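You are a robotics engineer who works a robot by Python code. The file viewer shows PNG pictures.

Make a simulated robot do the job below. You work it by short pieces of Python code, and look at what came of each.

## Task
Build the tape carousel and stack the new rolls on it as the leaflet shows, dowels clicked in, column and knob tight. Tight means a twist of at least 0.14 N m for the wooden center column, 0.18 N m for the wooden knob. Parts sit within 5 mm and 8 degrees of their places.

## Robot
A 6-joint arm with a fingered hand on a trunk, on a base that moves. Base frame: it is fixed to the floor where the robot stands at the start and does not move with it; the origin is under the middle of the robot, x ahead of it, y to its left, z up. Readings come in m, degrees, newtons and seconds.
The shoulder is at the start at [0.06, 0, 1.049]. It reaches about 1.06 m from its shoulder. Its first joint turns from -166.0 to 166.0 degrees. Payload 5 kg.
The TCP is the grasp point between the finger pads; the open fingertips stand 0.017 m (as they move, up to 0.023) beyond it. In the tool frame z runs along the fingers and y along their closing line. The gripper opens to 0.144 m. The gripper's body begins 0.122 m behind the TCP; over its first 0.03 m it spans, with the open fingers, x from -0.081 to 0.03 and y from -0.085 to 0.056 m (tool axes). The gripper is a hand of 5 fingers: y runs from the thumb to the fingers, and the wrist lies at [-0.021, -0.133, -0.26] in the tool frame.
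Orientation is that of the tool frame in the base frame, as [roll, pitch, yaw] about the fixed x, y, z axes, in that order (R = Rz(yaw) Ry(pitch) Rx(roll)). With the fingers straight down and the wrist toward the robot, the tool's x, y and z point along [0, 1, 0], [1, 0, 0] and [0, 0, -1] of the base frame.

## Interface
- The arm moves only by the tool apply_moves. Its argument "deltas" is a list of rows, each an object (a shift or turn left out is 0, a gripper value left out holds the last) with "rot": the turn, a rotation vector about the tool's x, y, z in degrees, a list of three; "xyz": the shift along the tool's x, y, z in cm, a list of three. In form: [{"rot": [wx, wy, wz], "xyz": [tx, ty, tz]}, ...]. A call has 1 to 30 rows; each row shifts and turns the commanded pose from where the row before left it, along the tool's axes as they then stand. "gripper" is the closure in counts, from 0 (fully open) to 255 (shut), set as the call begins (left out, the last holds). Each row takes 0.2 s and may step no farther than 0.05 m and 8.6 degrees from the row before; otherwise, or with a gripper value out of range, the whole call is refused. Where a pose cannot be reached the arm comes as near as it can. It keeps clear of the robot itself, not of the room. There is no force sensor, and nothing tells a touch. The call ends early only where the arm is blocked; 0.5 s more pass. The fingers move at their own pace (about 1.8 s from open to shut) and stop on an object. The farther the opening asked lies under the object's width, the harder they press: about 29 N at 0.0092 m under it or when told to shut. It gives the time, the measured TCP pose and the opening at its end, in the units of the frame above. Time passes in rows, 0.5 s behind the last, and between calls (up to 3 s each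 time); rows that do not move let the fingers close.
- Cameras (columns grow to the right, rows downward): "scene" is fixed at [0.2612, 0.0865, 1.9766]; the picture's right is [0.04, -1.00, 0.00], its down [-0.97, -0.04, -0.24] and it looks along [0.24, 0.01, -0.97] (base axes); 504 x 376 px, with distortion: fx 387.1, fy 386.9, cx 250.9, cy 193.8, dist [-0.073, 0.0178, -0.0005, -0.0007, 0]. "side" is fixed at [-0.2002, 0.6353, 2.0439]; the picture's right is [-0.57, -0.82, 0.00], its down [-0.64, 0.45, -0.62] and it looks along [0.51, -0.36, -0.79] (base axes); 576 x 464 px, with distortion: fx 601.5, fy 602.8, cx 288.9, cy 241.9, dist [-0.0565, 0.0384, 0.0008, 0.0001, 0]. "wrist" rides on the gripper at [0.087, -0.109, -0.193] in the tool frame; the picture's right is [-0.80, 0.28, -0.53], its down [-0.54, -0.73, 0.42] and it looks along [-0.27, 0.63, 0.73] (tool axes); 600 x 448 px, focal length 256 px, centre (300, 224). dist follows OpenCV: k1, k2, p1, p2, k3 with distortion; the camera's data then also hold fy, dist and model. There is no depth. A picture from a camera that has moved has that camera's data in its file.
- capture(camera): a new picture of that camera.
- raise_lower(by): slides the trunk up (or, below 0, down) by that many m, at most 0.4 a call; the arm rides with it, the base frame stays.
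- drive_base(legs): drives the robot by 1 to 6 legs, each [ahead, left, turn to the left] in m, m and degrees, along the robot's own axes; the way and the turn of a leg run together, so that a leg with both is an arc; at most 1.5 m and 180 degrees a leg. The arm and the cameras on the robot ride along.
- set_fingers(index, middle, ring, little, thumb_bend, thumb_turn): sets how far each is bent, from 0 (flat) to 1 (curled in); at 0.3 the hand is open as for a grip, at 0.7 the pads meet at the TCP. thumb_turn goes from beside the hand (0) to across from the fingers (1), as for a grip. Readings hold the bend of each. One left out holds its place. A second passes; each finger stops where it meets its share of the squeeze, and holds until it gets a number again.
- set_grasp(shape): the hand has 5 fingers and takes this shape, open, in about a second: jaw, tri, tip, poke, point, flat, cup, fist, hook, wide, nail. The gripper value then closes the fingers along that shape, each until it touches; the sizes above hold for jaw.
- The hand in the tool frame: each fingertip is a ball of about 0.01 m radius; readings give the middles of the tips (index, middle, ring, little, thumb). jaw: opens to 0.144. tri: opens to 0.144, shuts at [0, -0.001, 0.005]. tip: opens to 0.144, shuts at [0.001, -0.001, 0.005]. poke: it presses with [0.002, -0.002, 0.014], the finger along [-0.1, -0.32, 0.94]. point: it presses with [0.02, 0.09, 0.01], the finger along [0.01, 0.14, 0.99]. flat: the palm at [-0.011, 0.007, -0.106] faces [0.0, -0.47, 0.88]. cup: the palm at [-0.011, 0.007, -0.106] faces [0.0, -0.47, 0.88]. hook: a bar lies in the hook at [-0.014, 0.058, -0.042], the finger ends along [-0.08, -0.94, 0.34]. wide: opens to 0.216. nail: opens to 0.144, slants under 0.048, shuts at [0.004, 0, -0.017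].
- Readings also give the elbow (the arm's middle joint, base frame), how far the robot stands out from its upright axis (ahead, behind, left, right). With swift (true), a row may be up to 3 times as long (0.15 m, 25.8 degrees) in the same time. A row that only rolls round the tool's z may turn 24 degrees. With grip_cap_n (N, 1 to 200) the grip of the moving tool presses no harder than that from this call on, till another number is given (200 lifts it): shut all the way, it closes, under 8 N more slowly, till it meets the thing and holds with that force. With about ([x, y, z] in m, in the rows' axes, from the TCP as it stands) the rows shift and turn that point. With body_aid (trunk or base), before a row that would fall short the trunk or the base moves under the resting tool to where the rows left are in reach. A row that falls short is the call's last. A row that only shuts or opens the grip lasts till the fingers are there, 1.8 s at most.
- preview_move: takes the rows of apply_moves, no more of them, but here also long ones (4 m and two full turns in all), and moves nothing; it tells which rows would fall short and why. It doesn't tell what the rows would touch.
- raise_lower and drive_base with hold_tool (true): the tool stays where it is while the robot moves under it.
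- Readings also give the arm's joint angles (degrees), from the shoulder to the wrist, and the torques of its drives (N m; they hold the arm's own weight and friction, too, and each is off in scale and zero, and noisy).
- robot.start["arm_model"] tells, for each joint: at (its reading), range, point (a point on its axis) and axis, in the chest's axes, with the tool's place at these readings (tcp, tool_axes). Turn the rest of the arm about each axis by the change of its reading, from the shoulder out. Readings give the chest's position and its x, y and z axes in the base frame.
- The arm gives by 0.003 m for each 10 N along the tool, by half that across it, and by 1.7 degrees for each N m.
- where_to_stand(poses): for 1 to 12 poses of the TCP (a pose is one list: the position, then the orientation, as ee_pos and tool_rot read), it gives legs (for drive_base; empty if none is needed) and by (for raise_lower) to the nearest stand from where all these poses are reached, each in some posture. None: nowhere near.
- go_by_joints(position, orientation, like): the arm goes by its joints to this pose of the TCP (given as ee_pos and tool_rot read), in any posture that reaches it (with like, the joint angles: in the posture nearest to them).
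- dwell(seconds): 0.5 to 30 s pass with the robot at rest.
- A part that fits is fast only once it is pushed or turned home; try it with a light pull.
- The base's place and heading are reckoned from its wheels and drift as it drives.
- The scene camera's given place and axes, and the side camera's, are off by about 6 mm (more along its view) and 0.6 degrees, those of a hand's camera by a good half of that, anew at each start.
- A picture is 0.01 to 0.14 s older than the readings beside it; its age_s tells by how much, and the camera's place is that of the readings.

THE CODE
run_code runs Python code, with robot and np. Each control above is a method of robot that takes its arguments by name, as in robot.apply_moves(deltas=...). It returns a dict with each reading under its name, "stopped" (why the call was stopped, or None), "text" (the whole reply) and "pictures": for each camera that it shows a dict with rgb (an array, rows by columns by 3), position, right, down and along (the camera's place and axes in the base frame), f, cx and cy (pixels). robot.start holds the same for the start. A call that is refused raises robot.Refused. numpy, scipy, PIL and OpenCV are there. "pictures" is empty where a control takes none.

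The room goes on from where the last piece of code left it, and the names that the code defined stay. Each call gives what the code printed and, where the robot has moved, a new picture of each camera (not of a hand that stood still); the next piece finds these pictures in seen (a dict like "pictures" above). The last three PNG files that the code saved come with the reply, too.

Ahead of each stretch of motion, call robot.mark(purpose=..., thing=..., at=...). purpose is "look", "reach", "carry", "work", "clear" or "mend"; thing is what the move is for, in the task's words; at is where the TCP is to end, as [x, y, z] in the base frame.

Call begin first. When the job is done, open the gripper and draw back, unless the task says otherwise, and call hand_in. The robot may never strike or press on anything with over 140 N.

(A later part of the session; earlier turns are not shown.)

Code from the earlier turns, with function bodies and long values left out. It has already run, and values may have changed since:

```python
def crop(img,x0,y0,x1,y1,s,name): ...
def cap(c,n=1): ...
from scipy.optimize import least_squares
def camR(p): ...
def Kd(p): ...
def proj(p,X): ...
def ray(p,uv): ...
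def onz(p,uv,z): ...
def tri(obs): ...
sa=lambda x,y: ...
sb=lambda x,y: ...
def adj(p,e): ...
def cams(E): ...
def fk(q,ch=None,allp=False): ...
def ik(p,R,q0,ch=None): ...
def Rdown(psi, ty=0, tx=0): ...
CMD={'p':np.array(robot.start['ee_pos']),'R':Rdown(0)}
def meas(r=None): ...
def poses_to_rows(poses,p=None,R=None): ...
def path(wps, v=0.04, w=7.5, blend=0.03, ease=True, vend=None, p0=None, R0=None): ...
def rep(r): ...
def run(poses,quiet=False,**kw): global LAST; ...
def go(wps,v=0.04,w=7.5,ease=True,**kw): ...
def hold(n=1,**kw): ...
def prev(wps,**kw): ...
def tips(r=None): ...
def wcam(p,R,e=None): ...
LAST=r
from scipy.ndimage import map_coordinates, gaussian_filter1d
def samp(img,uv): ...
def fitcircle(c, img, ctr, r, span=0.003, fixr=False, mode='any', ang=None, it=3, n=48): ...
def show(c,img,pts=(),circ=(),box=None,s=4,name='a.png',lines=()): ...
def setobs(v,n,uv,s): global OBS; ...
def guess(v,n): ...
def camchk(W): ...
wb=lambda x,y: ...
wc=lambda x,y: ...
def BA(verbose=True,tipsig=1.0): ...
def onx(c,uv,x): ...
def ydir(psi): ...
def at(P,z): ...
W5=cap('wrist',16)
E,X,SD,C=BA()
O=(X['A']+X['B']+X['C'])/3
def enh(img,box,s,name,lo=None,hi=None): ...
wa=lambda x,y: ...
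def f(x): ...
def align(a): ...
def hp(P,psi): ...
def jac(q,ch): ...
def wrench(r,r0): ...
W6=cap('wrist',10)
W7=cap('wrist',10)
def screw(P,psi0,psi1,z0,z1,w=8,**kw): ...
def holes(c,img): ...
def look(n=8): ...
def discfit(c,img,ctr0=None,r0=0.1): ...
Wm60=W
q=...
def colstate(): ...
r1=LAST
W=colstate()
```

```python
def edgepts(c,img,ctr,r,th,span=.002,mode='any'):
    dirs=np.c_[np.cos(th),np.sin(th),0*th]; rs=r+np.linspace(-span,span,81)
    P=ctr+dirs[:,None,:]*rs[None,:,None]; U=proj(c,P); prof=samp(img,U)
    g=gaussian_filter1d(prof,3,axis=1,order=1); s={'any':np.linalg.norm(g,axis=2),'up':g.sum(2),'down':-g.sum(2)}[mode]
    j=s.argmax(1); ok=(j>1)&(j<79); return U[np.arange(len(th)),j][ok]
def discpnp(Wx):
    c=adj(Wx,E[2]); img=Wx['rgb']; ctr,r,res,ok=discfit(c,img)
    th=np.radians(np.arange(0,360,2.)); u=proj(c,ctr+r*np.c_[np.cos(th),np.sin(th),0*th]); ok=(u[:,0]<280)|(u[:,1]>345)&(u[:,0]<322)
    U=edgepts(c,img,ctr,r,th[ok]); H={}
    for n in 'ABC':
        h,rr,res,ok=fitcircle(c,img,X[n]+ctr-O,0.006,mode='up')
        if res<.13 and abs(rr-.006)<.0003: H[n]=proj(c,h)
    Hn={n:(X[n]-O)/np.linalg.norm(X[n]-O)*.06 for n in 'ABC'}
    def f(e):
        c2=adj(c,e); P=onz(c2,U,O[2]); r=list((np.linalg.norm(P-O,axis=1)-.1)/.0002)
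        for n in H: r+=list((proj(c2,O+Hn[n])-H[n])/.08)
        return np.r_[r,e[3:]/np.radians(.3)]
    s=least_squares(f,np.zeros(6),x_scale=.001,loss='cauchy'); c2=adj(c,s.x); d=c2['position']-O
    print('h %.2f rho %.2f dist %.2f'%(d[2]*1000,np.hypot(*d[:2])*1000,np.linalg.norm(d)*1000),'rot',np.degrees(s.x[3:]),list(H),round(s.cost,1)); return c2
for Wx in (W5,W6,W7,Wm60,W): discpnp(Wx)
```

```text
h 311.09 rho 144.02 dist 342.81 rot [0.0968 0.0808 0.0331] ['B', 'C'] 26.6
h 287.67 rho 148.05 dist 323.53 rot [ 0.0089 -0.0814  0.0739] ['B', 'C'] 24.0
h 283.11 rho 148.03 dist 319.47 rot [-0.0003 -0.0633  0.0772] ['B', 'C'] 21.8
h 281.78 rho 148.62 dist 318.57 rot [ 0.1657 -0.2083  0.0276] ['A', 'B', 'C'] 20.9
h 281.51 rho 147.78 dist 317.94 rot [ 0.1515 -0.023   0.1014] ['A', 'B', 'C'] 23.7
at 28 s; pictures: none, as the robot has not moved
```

```python
def roll(psi0,psi1,w=20):
    n=int(np.ceil(abs(psi1-psi0)/w)); ts=np.r_[0.3,np.arange(1,n)+0.3,n]/n
    return [(CMD['p'],Rdown(psi0+(psi1-psi0)*t)) for t in ts]
zg=0.966
run([(CMD['p']+[0,0,.002],CMD['R']),(CMD['p']+[0,0,.003],CMD['R']),(at(O,0.968),Rdown(-195)),(at(O,zg),Rdown(-195))],gripper=172); tips(); wrench(r1,LAST)
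W=colstate(); Wrel=W
```

```text
t 30.2 pos [0.4817 0.1537 0.9662] err mm [0.6 0.9 0.2] deg [-0.26  0.17  0.1 ] gap 0.0481 stop None
tips
[[ 12.2  33.2   5.9]
 [-12.3  34.2   4.7]
 [-35.1  -9.9 -79.1]
 [-51.  -11.4 -88.1]
 [ -0.3 -35.6   4.2]]
bend
[0.57, 0.57, 0.95, 0.96, 0.57, 1.0]
q
[-14.1, 24.2, 0.0, 89.3, -26.0, 123.7, 163.9]
tq
[-0.79, -24.14, 0.2, -12.4, 0.95, 1.67, -0.02]
chest
[0.0015, 0.0, 1.0491]
dtau [ 1.96  2.2   1.14 -1.14 -1.51 -0.09] hand exerts [ 1.98 -3.47 -5.89  0.19 -0.08 -0.04]
cam in cmd frame [  85.913  -111.3515 -192.1   ] rot [-0.1437  0.3398  0.1361]
  A [-2.7 -4.5] r 7.8 res 0.44 ang 1.8;  B [ 0.4 -0.3] r 6.1 res 0.08 ang 0.0;  C [ 0.3 -0.2] r 5.8 res 0.08 ang 0.3;
  A [ 0.1 -0.1] r 5.8 res 0.14 ang -0.1;  B [ 1.4 -1. ] r 7.4 res 0.20 ang 0.2;  C [ 0.3 -0.1] r 5.9 res 0.14 ang 0.1;
disc [ 0.4003 -0.2132  0.    ] 0.08685609128258193 cam h by size 279.25375854020854
at 30 s; pictures: scene, wrist, side, a.png
```

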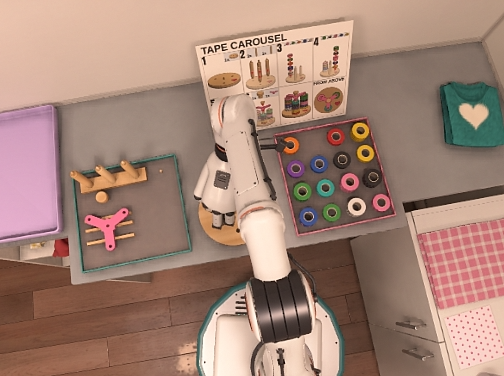

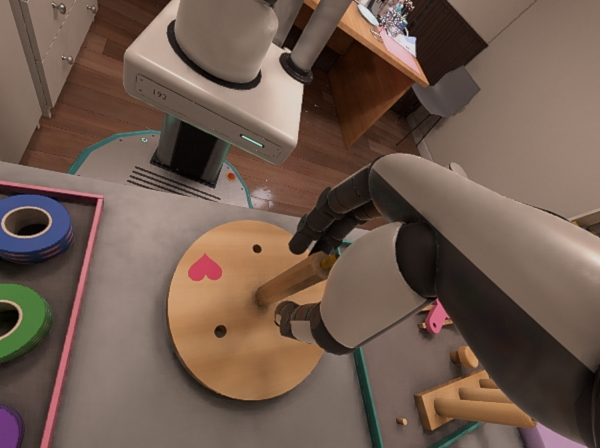

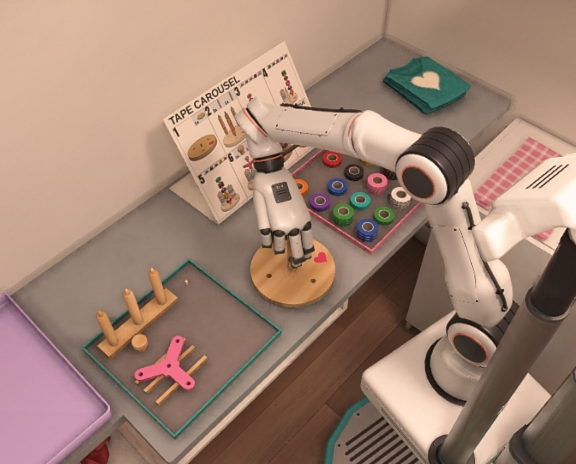

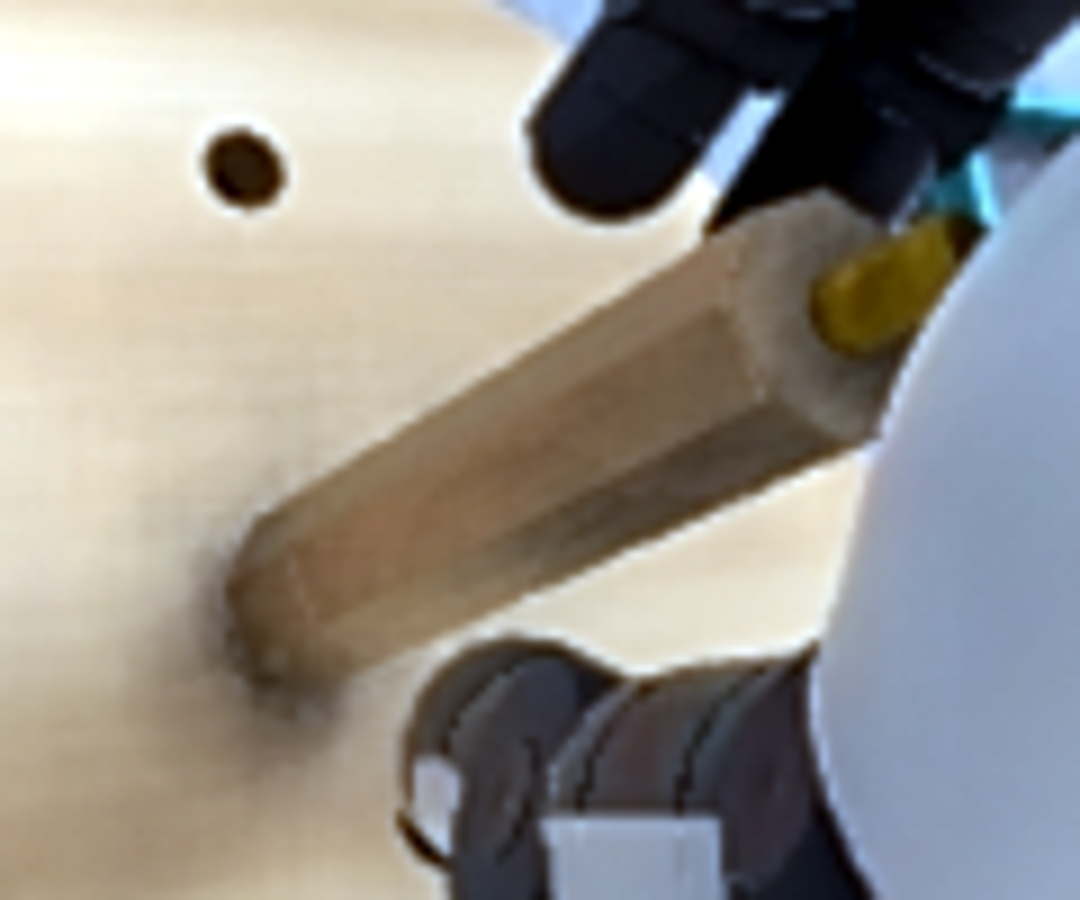

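```python
def colh(Wx,uv):
    c2=discpnp(Wx); zs=np.linspace(.97,1.03,601); u=proj(c2,np.array([at(O,z) for z in zs])); d=np.linalg.norm(u-uv,axis=1); print('z above disc',(zs[d.argmin()]-O[2])*1000,'off px',d.min()); return c2
run(roll(-195,120)); tips()
W=colstate(); c2=discpnp(W)
_=show(c2,W['rgb'],pts=[at(O,O[2]+.1142+.020),at(O,O[2]+.1142)],circ=[(at(O,O[2]+.1142),.0123),(O,.0123)],box=(240,240,350,330),s=10,name='b.png')
```

```text
t 35.1 pos [0.4813 0.1538 0.9667] err mm [0.2 1.  0.7] deg [ 0.1  -0.17  0.2 ] gap 0.0481 stop None
tips
[[ 12.2  33.2   5.9]
 [-12.3  34.2   4.7]
 [-35.1  -9.9 -79.1]
 [-51.  -11.4 -88.1]
 [ -0.3 -35.6   4.2]]
bend
[0.57, 0.57, 0.95, 0.96, 0.57, 1.0]
q
[-5.3, 14.3, 0.0, 103.2, 3.8, 98.0, -155.6]
tq
[-1.03, -21.37, 0.28, -13.57, 1.79, 1.8, -0.03]
chest
[0.0014, -0.0002, 1.0491]
cam in cmd frame [  87.044  -108.4073 -191.8   ] rot [ 0.2823 -0.0768  0.1575]
  A [3.  4.2] r 8.9 res 0.60 ang -1.7;  B [-1.   0.7] r 6.1 res 0.07 ang -0.2;  C [-0.9  0.7] r 5.9 res 0.08 ang -0.9;
  A [ 0.1 -0.1] r 5.8 res 0.14 ang -0.1;  B [ 0.  -0.7] r 6.8 res 0.63 ang -0.5;  C [ 0.3 -0.1] r 5.9 res 0.12 ang 0.1;
disc [-0.9525  0.643   0.    ] 0.0960483220588948 cam h by size 279.51440957711577
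h 278.90 rho 144.41 dist 314.07 rot [ 0.1398  0.1384 -0.0559] ['B', 'C'] 23.0
b.png origin 240 240 scale 10
at 35 s; pictures: scene, wrist, side, a.png, b.png
```

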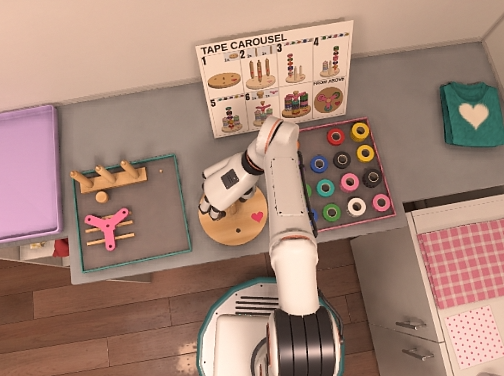

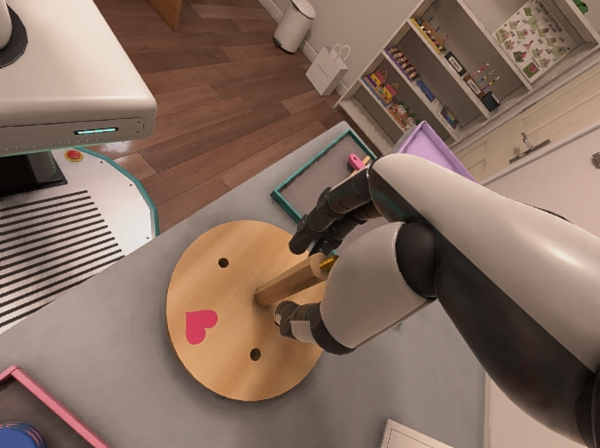

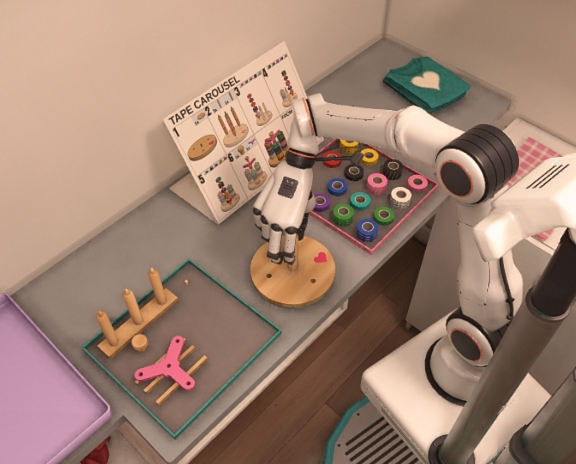

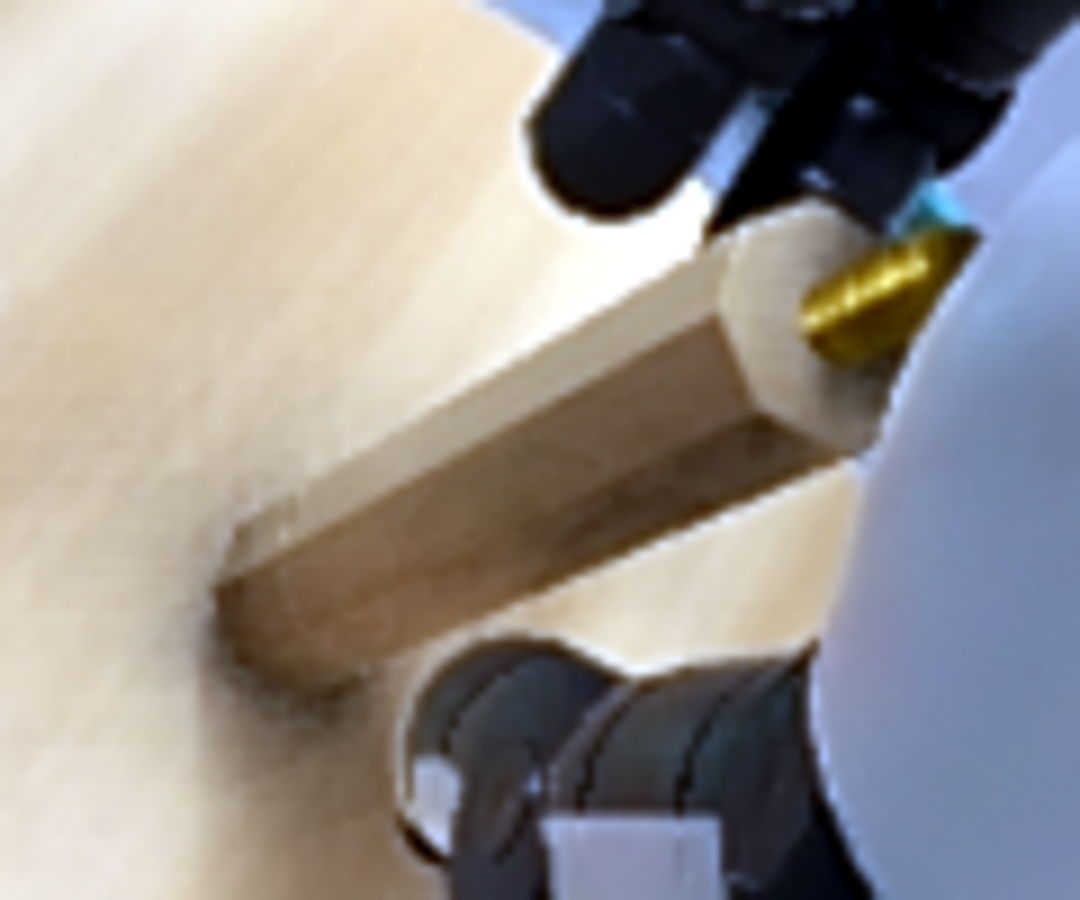

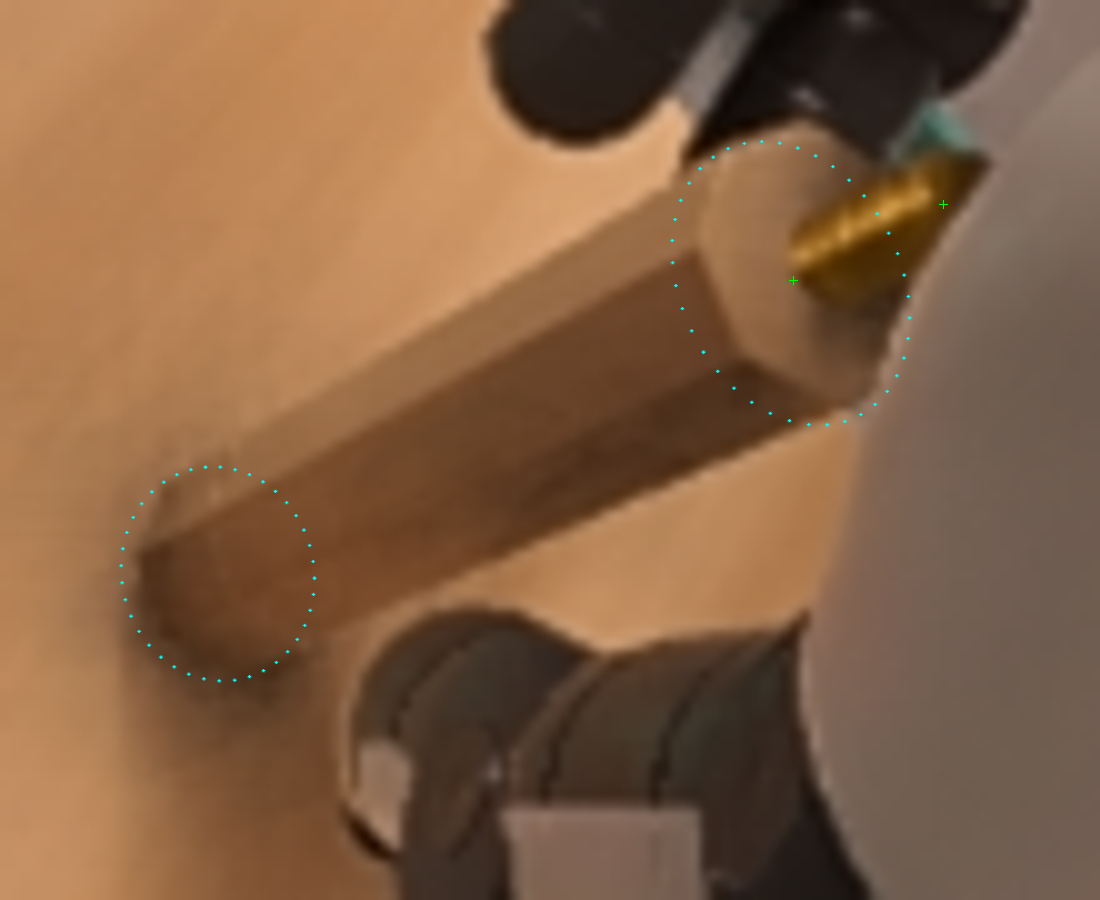

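```python
Wopen1=W
r0=LAST
hold(1,gripper=255); run([(at(O,zg-.0015),Rdown(120)),(at(O,zg-.003),Rdown(120))]); wrench(LAST,r0)
Wa=cap('wrist',8); discpnp(Wa); enh(Wa['rgb'],(230,230,350,330),9,'b.png')
run(roll(120,-40,16)); tips()
W=colstate(); c2=discpnp(W)
```

```text
t 37.0 pos [0.4816 0.1531 0.9665] err mm [0.5 0.3 0.5] deg [-0.06  0.31 -0.2 ] gap 0.0156 stop None
t 37.9 pos [0.4806 0.1535 0.9655] err mm [-0.5  0.7  2.5] deg [ 0.07  0.27 -0.2 ] gap 0.0137 stop None
dtau [-0.57  2.71  2.01  0.26 -0.18 -0.14] hand exerts [-0.47  1.83 -5.88  0.36  0.05 -0.02]
h 278.45 rho 144.30 dist 313.62 rot [ 0.052  -0.0716 -0.0298] ['B', 'C'] 19.6
t 41.3 pos [0.4796 0.1535 0.9642] err mm [-1.5  0.7  1.2] deg [ 0.08 -0.06 -0.4 ] gap 0.0126 stop None
tips
[[ 13.1  14.3   4.8]
 [-12.9  14.4   4.9]
 [-35.   -6.2 -93.2]
 [-51.6  -6.7 -99.3]
 [  0.5 -18.    4.2]]
bend
[0.68, 0.68, 1.0, 1.0, 0.65, 1.0]
q
[-36.2, -5.5, 0.0, 126.6, -62.2, 67.7, 81.8]
tq
[0.01, -12.18, 0.27, -13.84, -1.71, -0.46, 0.0]
chest
[0.0007, 0.0007, 1.0485]
cam in cmd frame [  87.8638 -110.9027 -194.5   ] rot [ 0.0023  0.0147 -0.3496]
  A [-1.1  1.2] r 6.1 res 0.07 ang 1.3;  B [-1.3  1.2] r 5.8 res 0.16 ang -0.0;  C [-1.5  0.9] r 6.0 res 0.07 ang -1.2;
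  A [ 0.1 -0.1] r 5.8 res 0.15 ang -0.1;  B [ 1.6 -6.2] r 8.0 res 0.54 ang -3.1;  C [ 0.2 -0. ] r 5.8 res 0.15 ang 0.1;
disc [-1.4432  1.064   0.    ] 0.1423934156823195 cam h by size 278.54986914748315
h 278.05 rho 144.53 dist 313.37 rot [0.3685 0.0166 0.1175] ['A', 'C'] 23.0
at 41 s; pictures: scene, wrist, side, b.png, a.png
```

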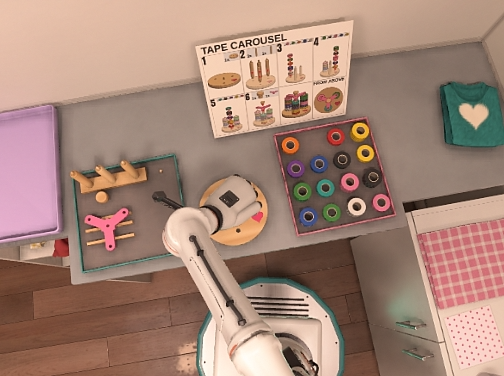

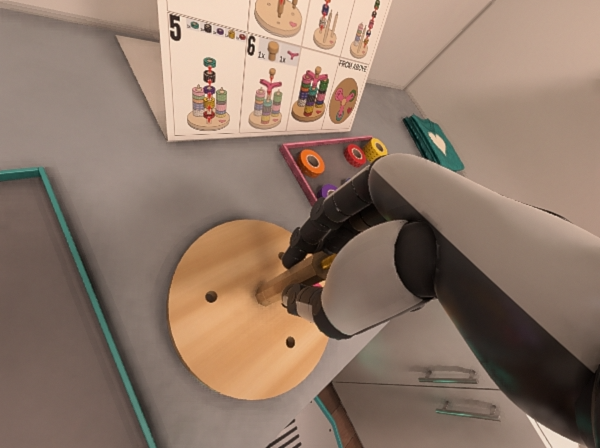

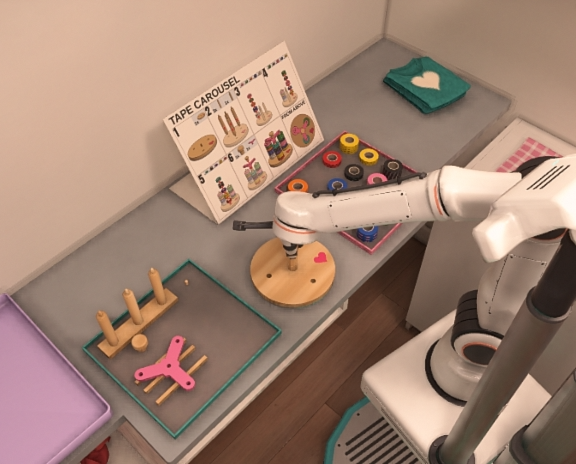

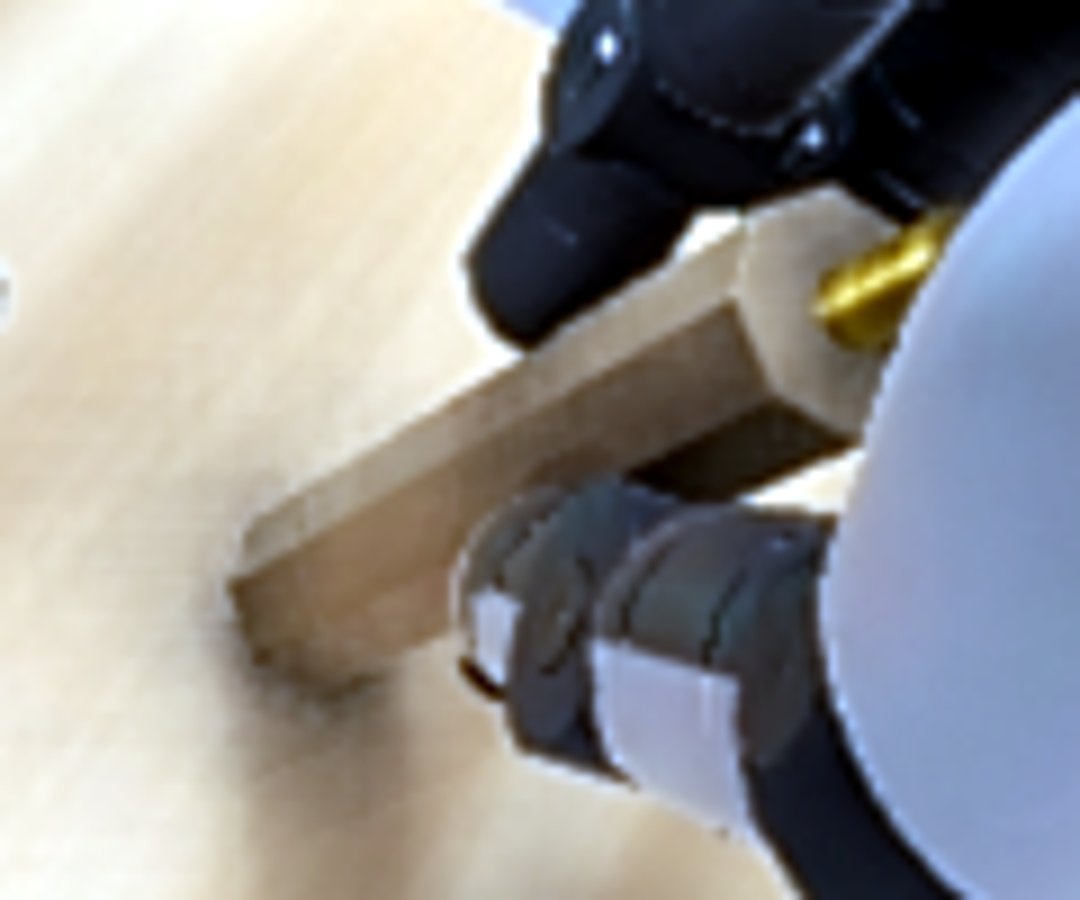

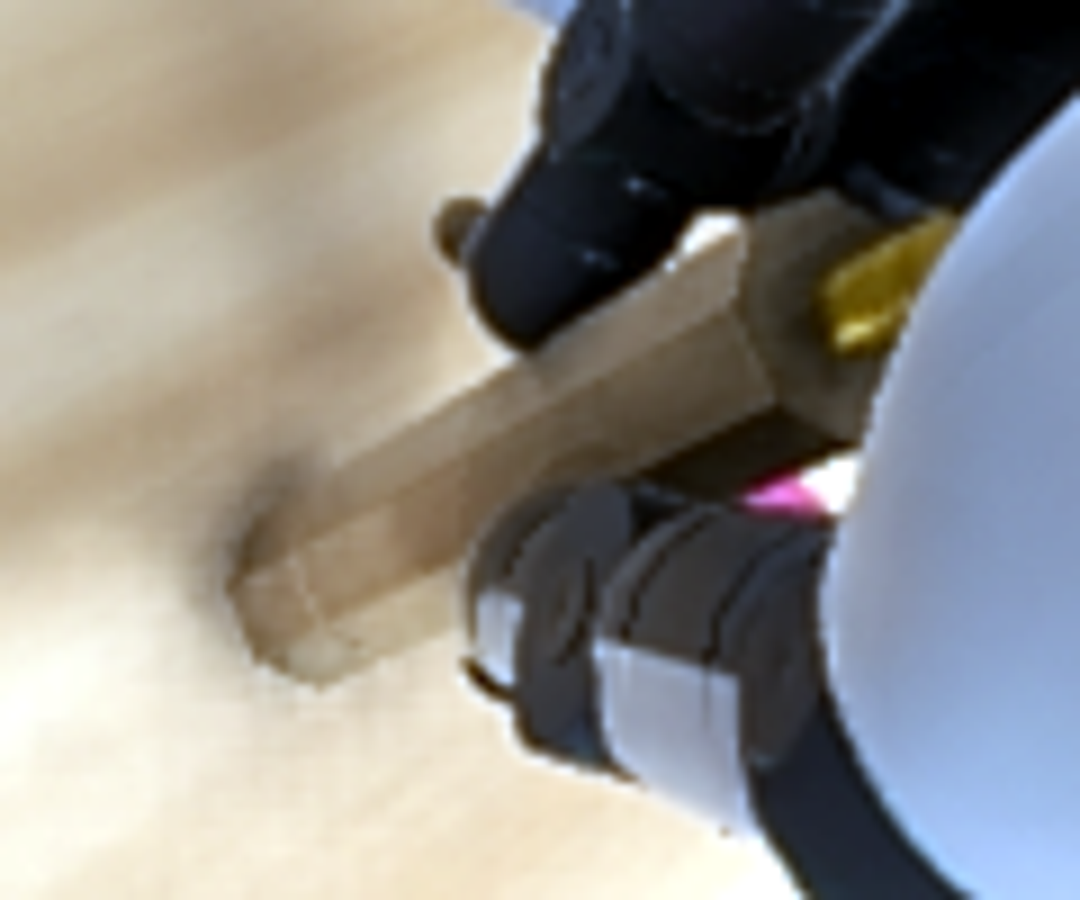

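```python
run([(at(O,zg-.004),Rdown(-45))]+[(at(O,zg-.004),R) for p,R in roll(-45,-195,16)]); tips(); r1=LAST
Wb=cap('wrist',8); discpnp(Wb)
run([(at(O,zg-.002),Rdown(-195)),(at(O,zg),Rdown(-195)),(at(O,zg),Rdown(-195))],gripper=172); wrench(r1,LAST)
W=colstate(); c2=discpnp(W); c1=discpnp(Wrel)
for nm,c,Wx in (('b.png',c1,Wrel),('c.png',c2,W)):
    _=show(c,Wx['rgb'],pts=[at(O,O[2]+.1142+.020),at(O,O[2]+.1142)],circ=[(at(O,O[2]+.1142),.0123),(O,.0123)],box=(240,240,350,330),s=10,name=nm)
```

```text
t 44.2 pos [0.4808 0.1526 0.9641] err mm [-0.3 -0.2  2.1] deg [-0.19  0.05 -0.2 ] gap 0.0126 stop None
tips
[[ 12.4  15.    4.6]
 [-12.9  14.4   4.9]
 [-35.   -6.2 -93.2]
 [-51.6  -6.7 -99.3]
 [  0.5 -18.    4.2]]
bend
[0.68, 0.68, 1.0, 1.0, 0.65, 1.0]
q
[-14.0, 24.2, 0.0, 89.5, -25.5, 123.2, 164.2]
tq
[-1.21, -22.02, -0.01, -10.16, 1.29, 1.8, -0.13]
chest
[0.0017, 0.0007, 1.0484]
h 277.50 rho 144.62 dist 312.92 rot [ 0.2559 -0.1356 -0.1438] ['B', 'C'] 22.5
t 45.2 pos [0.4805 0.1539 0.9659] err mm [-0.6  1.1 -0.1] deg [ 0.22  0.04 -0.2 ] gap 0.0321 stop None
dtau [-0.75  1.98  2.73  0.43  0.05 -0.03] hand exerts [-3.18  1.11 -5.56  0.13 -0.17 -0.12]
cam in cmd frame [  87.3448 -109.8716 -193.    ] rot [ 0.1203  0.09   -0.0572]
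  A [-2.1 -1.5] r 6.3 res 0.67 ang 1.7;  B [-0.  0.] r 6.1 res 0.07 ang 0.0;  C [-0.3  0.2] r 5.9 res 0.14 ang -0.3;
  A [ 0.1 -0.1] r 5.8 res 0.14 ang -0.1;  B [-5.6 -6.8] r 12.0 res 0.59 ang -8.3;  C [ 0.2 -0.1] r 5.9 res 0.14 ang 0.1;
disc [0.0023 0.3218 0.    ] 0.07621951798127136 cam h by size 279.3453228318144
h 278.97 rho 144.58 dist 314.21 rot [0.187  0.0612 0.0115] ['B', 'C'] 22.0
h 279.22 rho 143.89 dist 314.11 rot [ 0.084  -0.0473  0.0093] ['B', 'C'] 23.8
b.png origin 240 240 scale 10
c.png origin 240 240 scale 10
at 45 s; pictures: scene, wrist, side, a.png, b.png, c.png
```

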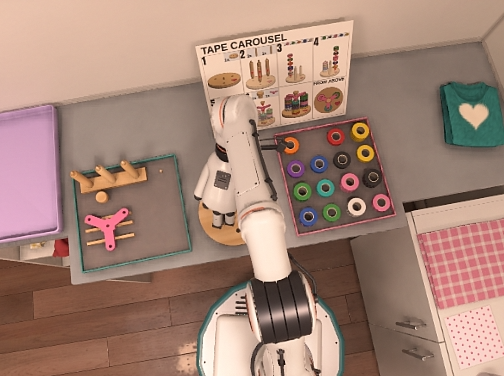

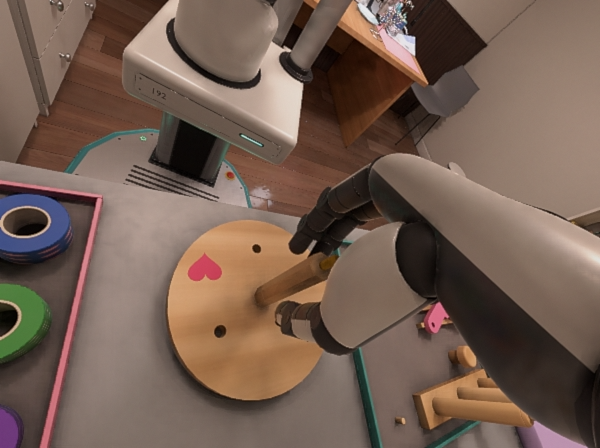

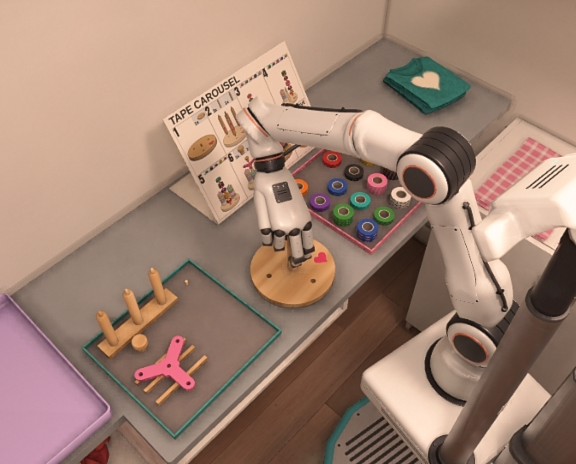

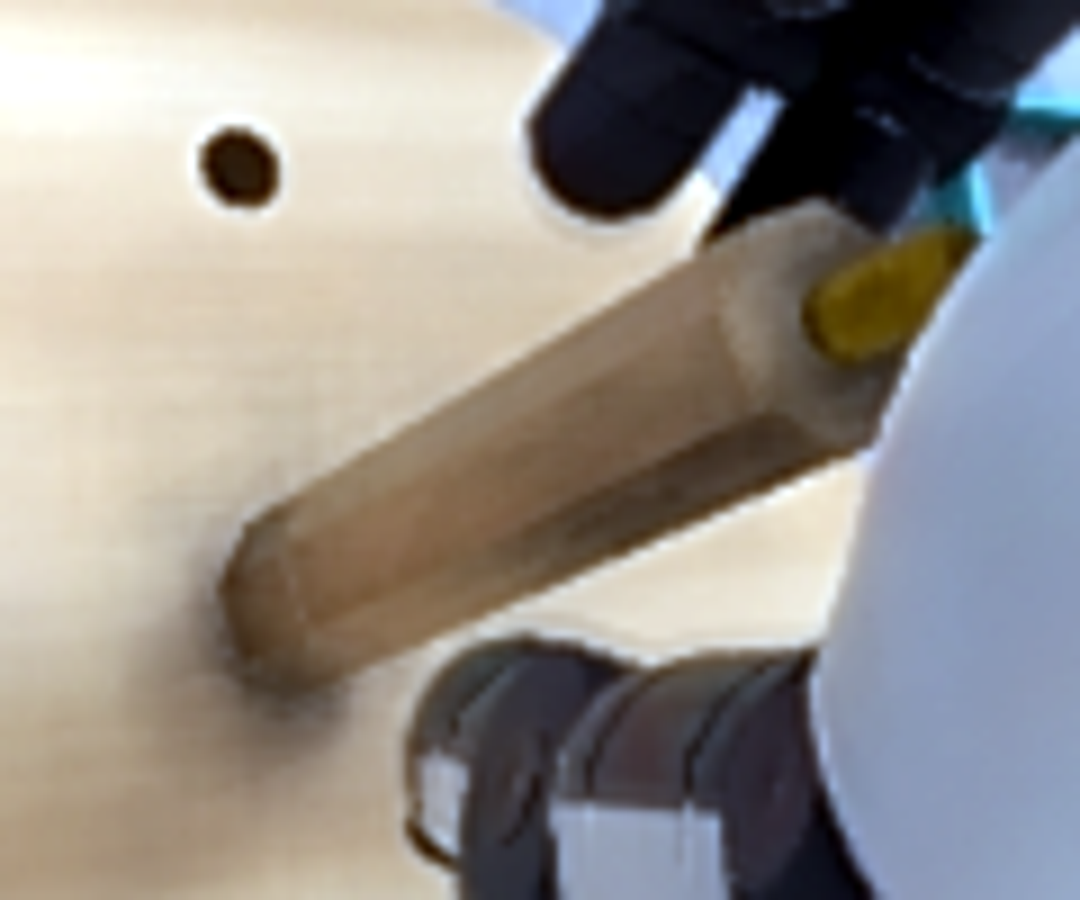

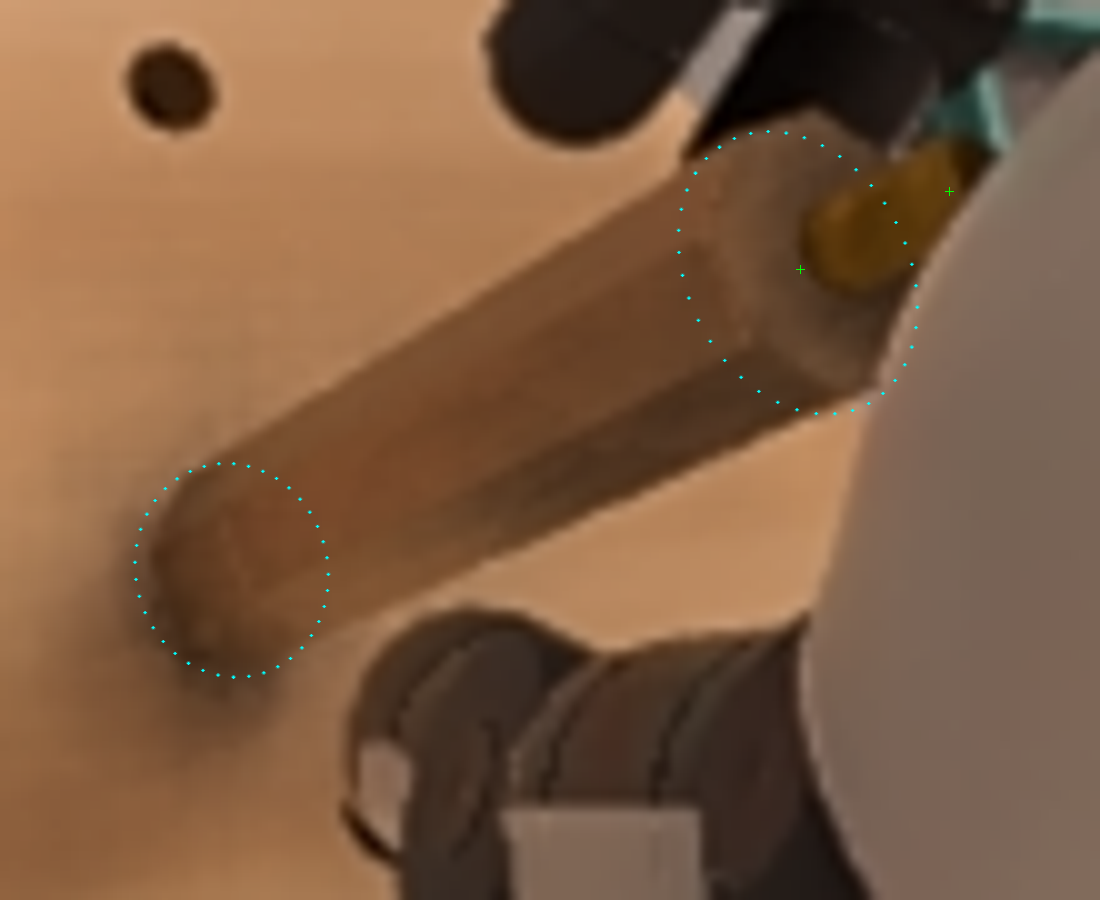

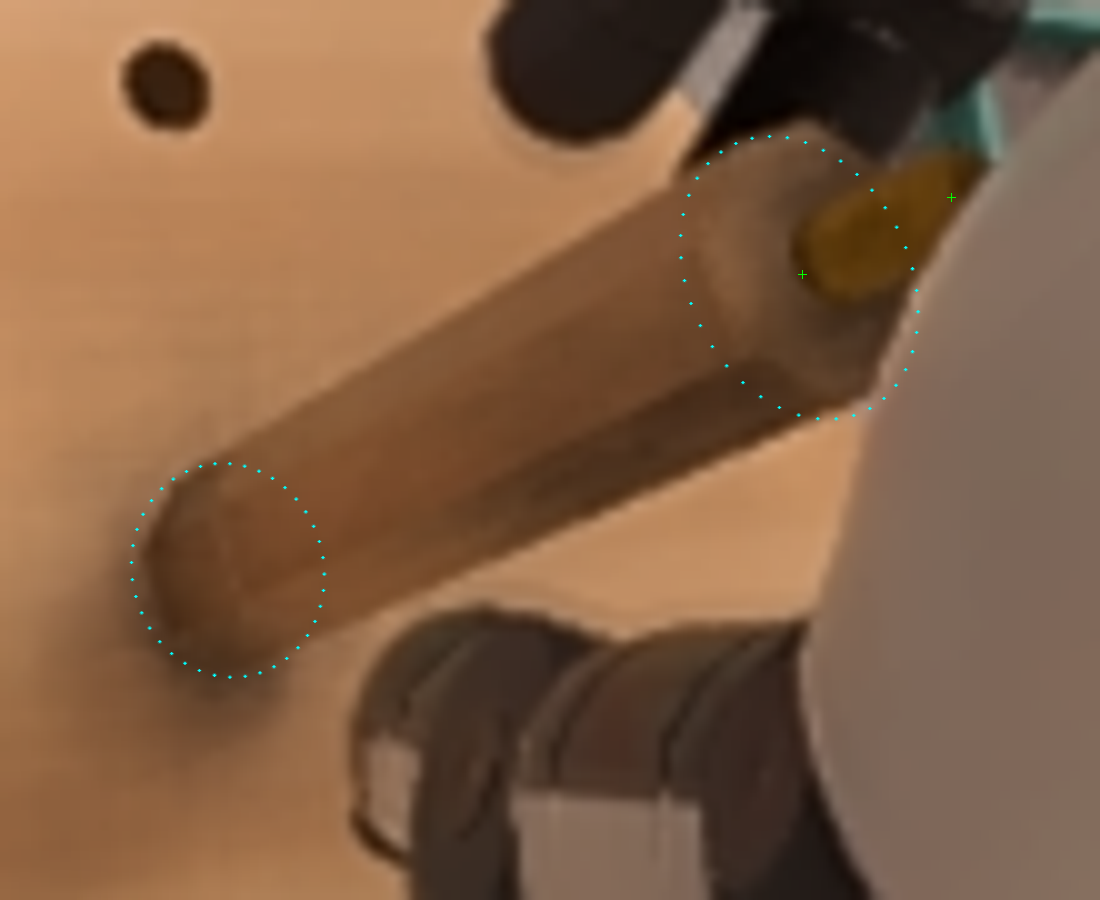

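```python
run(roll(-195,120,21))
hold(1,gripper=255)
run([(at(O,zg-.002),Rdown(118))]+[(at(O,zg-.0035),R) for p,R in roll(118,-195,16)]); tips(); r1=LAST
Wb=cap('wrist',8); discpnp(Wb)
D=cap('side',3); holes(adj(D,E[1]),D['rgb'])
enh(Wb['rgb'],(230,230,350,330),9,'a.png')
```

```text
t 50.2 pos [0.4805 0.1541 0.9657] err mm [-0.6  1.3 -0.3] deg [ 0.31  0.06 -0.1 ] gap 0.0475 stop None
t 51.9 pos [0.48   0.1543 0.9659] err mm [-1.1  1.5 -0.1] deg [ 0.02  0.36 -0.1 ] gap 0.015 stop None
t 57.5 pos [0.4808 0.1539 0.9649] err mm [-0.3  1.1  2.4] deg [-0.04  0.22 -0.3 ] gap 0.01 stop None
tips
[[  14.2   13.5    5.6]
 [ -11.9   13.7    5.2]
 [ -34.9   -5.7  -92.8]
 [ -53.3   -6.7 -100.2]
 [   0.3  -19.3    3.9]]
bend
[0.67, 0.68, 1.0, 1.0, 0.65, 1.0]
q
[-14.0, 24.3, 0.0, 89.5, -25.3, 123.2, 164.3]
tq
[0.3, -21.72, 0.78, -9.96, 0.43, 1.59, 0.08]
chest
[0.0017, 0.001, 1.0485]
h 277.50 rho 143.24 dist 312.29 rot [ 0.1158 -0.0737 -0.0345] ['B', 'C'] 18.8
  A [ 0.1 -0.1] r 5.8 res 0.13 ang -0.1;  B [-3.4 -1. ] r 6.2 res 0.39 ang -2.9;  C [ 0.2 -0. ] r 5.9 res 0.15 ang 0.1;
at 57 s; pictures: scene, wrist, side, a.png
```

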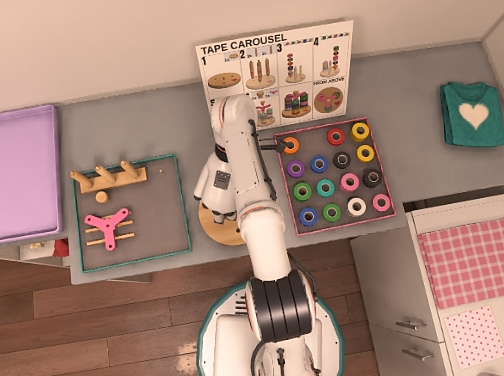

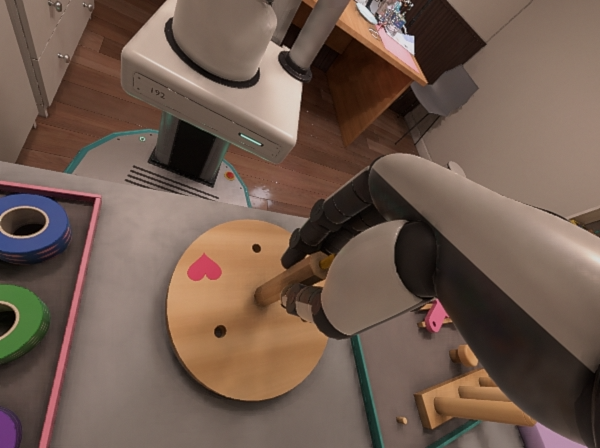

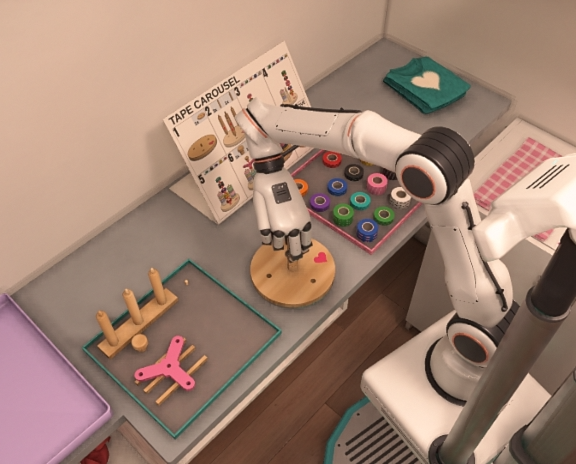

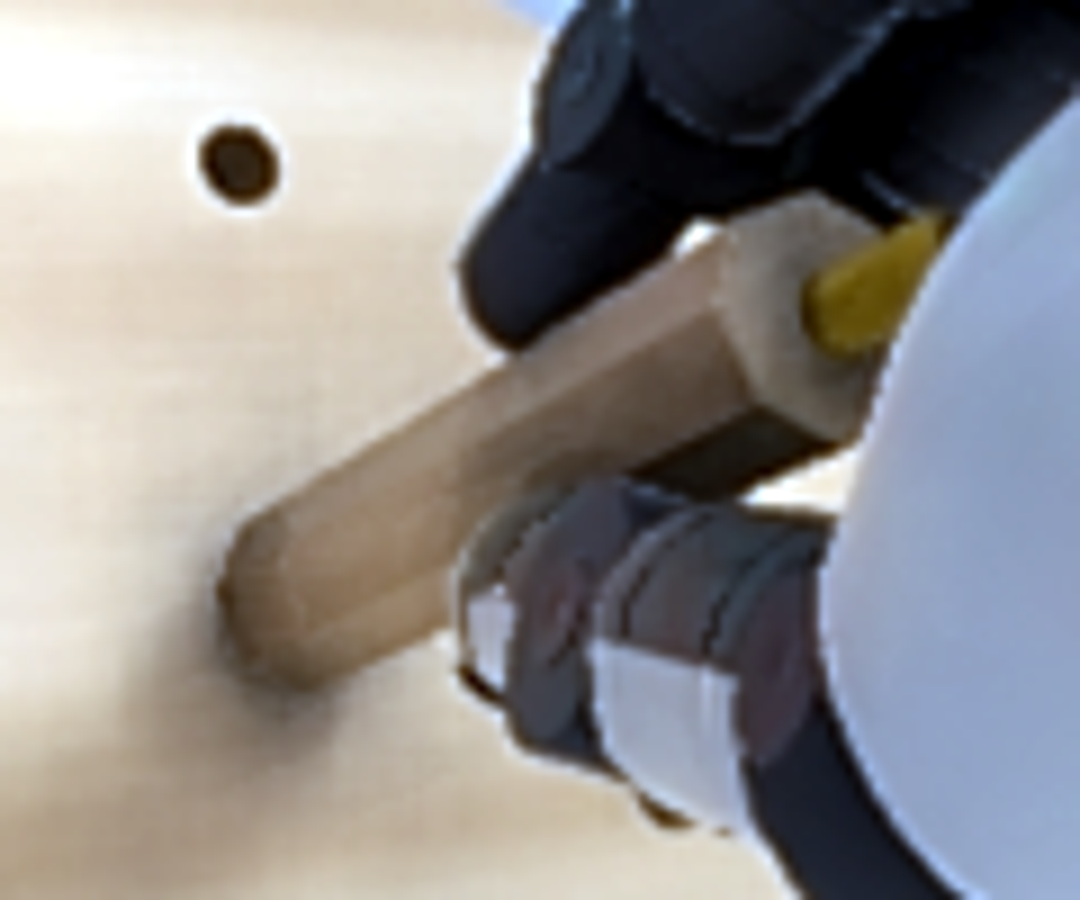

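```python
T=np.array([robot.capture(camera='scene')['joint torques'] for i in range(10)]); print(T.mean(0),T.std(0))
run([(at(O,zg-.002),Rdown(-195)),(at(O,zg),Rdown(-195)),(at(O,zg),Rdown(-195))],gripper=172)
T2=np.array([robot.capture(camera='scene')['joint torques'] for i in range(10)]); print(T2.mean(0),T2.std(0))
W=cap('wrist',8); c2=discpnp(W)
_=show(c2,W['rgb'],pts=[at(O,O[2]+.1142+.020),at(O,O[2]+.1142)],circ=[(at(O,O[2]+.1142),.0123),(O,.0123)],box=(240,240,350,330),s=10,name='a.png')
run(roll(-195,120,21))
W=cap('wrist',8); c2=discpnp(W)
_=show(c2,W['rgb'],pts=[at(O,O[2]+.1142+.020),at(O,O[2]+.1142)],circ=[(at(O,O[2]+.1142),.0123),(O,.0123)],box=(240,240,350,330),s=10,name='b.png')
```

```text
Traceback (most recent call last):
  File "code33", line 2, in <module>
    T=np.array([robot.capture(camera='scene')['joint torques'] for i in range(10)]); print(T.mean(0),T.std(0))
                ~~~~~~~~~~~~~~~~~~~~~~~~~~~~~^^^^^^^^^^^^^^^^^
KeyError: 'joint torques'
at 57 s; pictures: none, as the robot has not moved
```

```python
run([(at(O,zg-.002),Rdown(-195)),(at(O,zg),Rdown(-195)),(at(O,zg),Rdown(-195))],gripper=172)
W=cap('wrist',8); c2=discpnp(W)
_=show(c2,W['rgb'],pts=[at(O,O[2]+.1142+.020),at(O,O[2]+.1142)],circ=[(at(O,O[2]+.1142),.0123),(O,.0123)],box=(240,240,350,330),s=10,name='a.png')
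run(roll(-195,120,21))
W=cap('wrist',8); c2=discpnp(W)
_=show(c2,W['rgb'],pts=[at(O,O[2]+.1142+.020),at(O,O[2]+.1142)],circ=[(at(O,O[2]+.1142),.0123),(O,.0123)],box=(240,240,350,330),s=10,name='b.png')
```

```text
t 58.5 pos [0.4808 0.1528 0.9668] err mm [-0.3 -0.   0.8] deg [ 0.03  0.1  -0.2 ] gap 0.0364 stop None
h 278.96 rho 144.18 dist 314.01 rot [ 0.1781  0.0127 -0.0999] ['B', 'C'] 23.2
a.png origin 240 240 scale 10
t 63.4 pos [0.4807 0.154  0.9671] err mm [-0.4  1.2  1.1] deg [ 0.06 -0.31  0.3 ] gap 0.0503 stop None
h 279.37 rho 143.65 dist 314.13 rot [-0.0524 -0.0206 -0.0471] ['B', 'C'] 21.6
b.png origin 240 240 scale 10
at 63 s; pictures: scene, wrist, side, a.png, b.png
```

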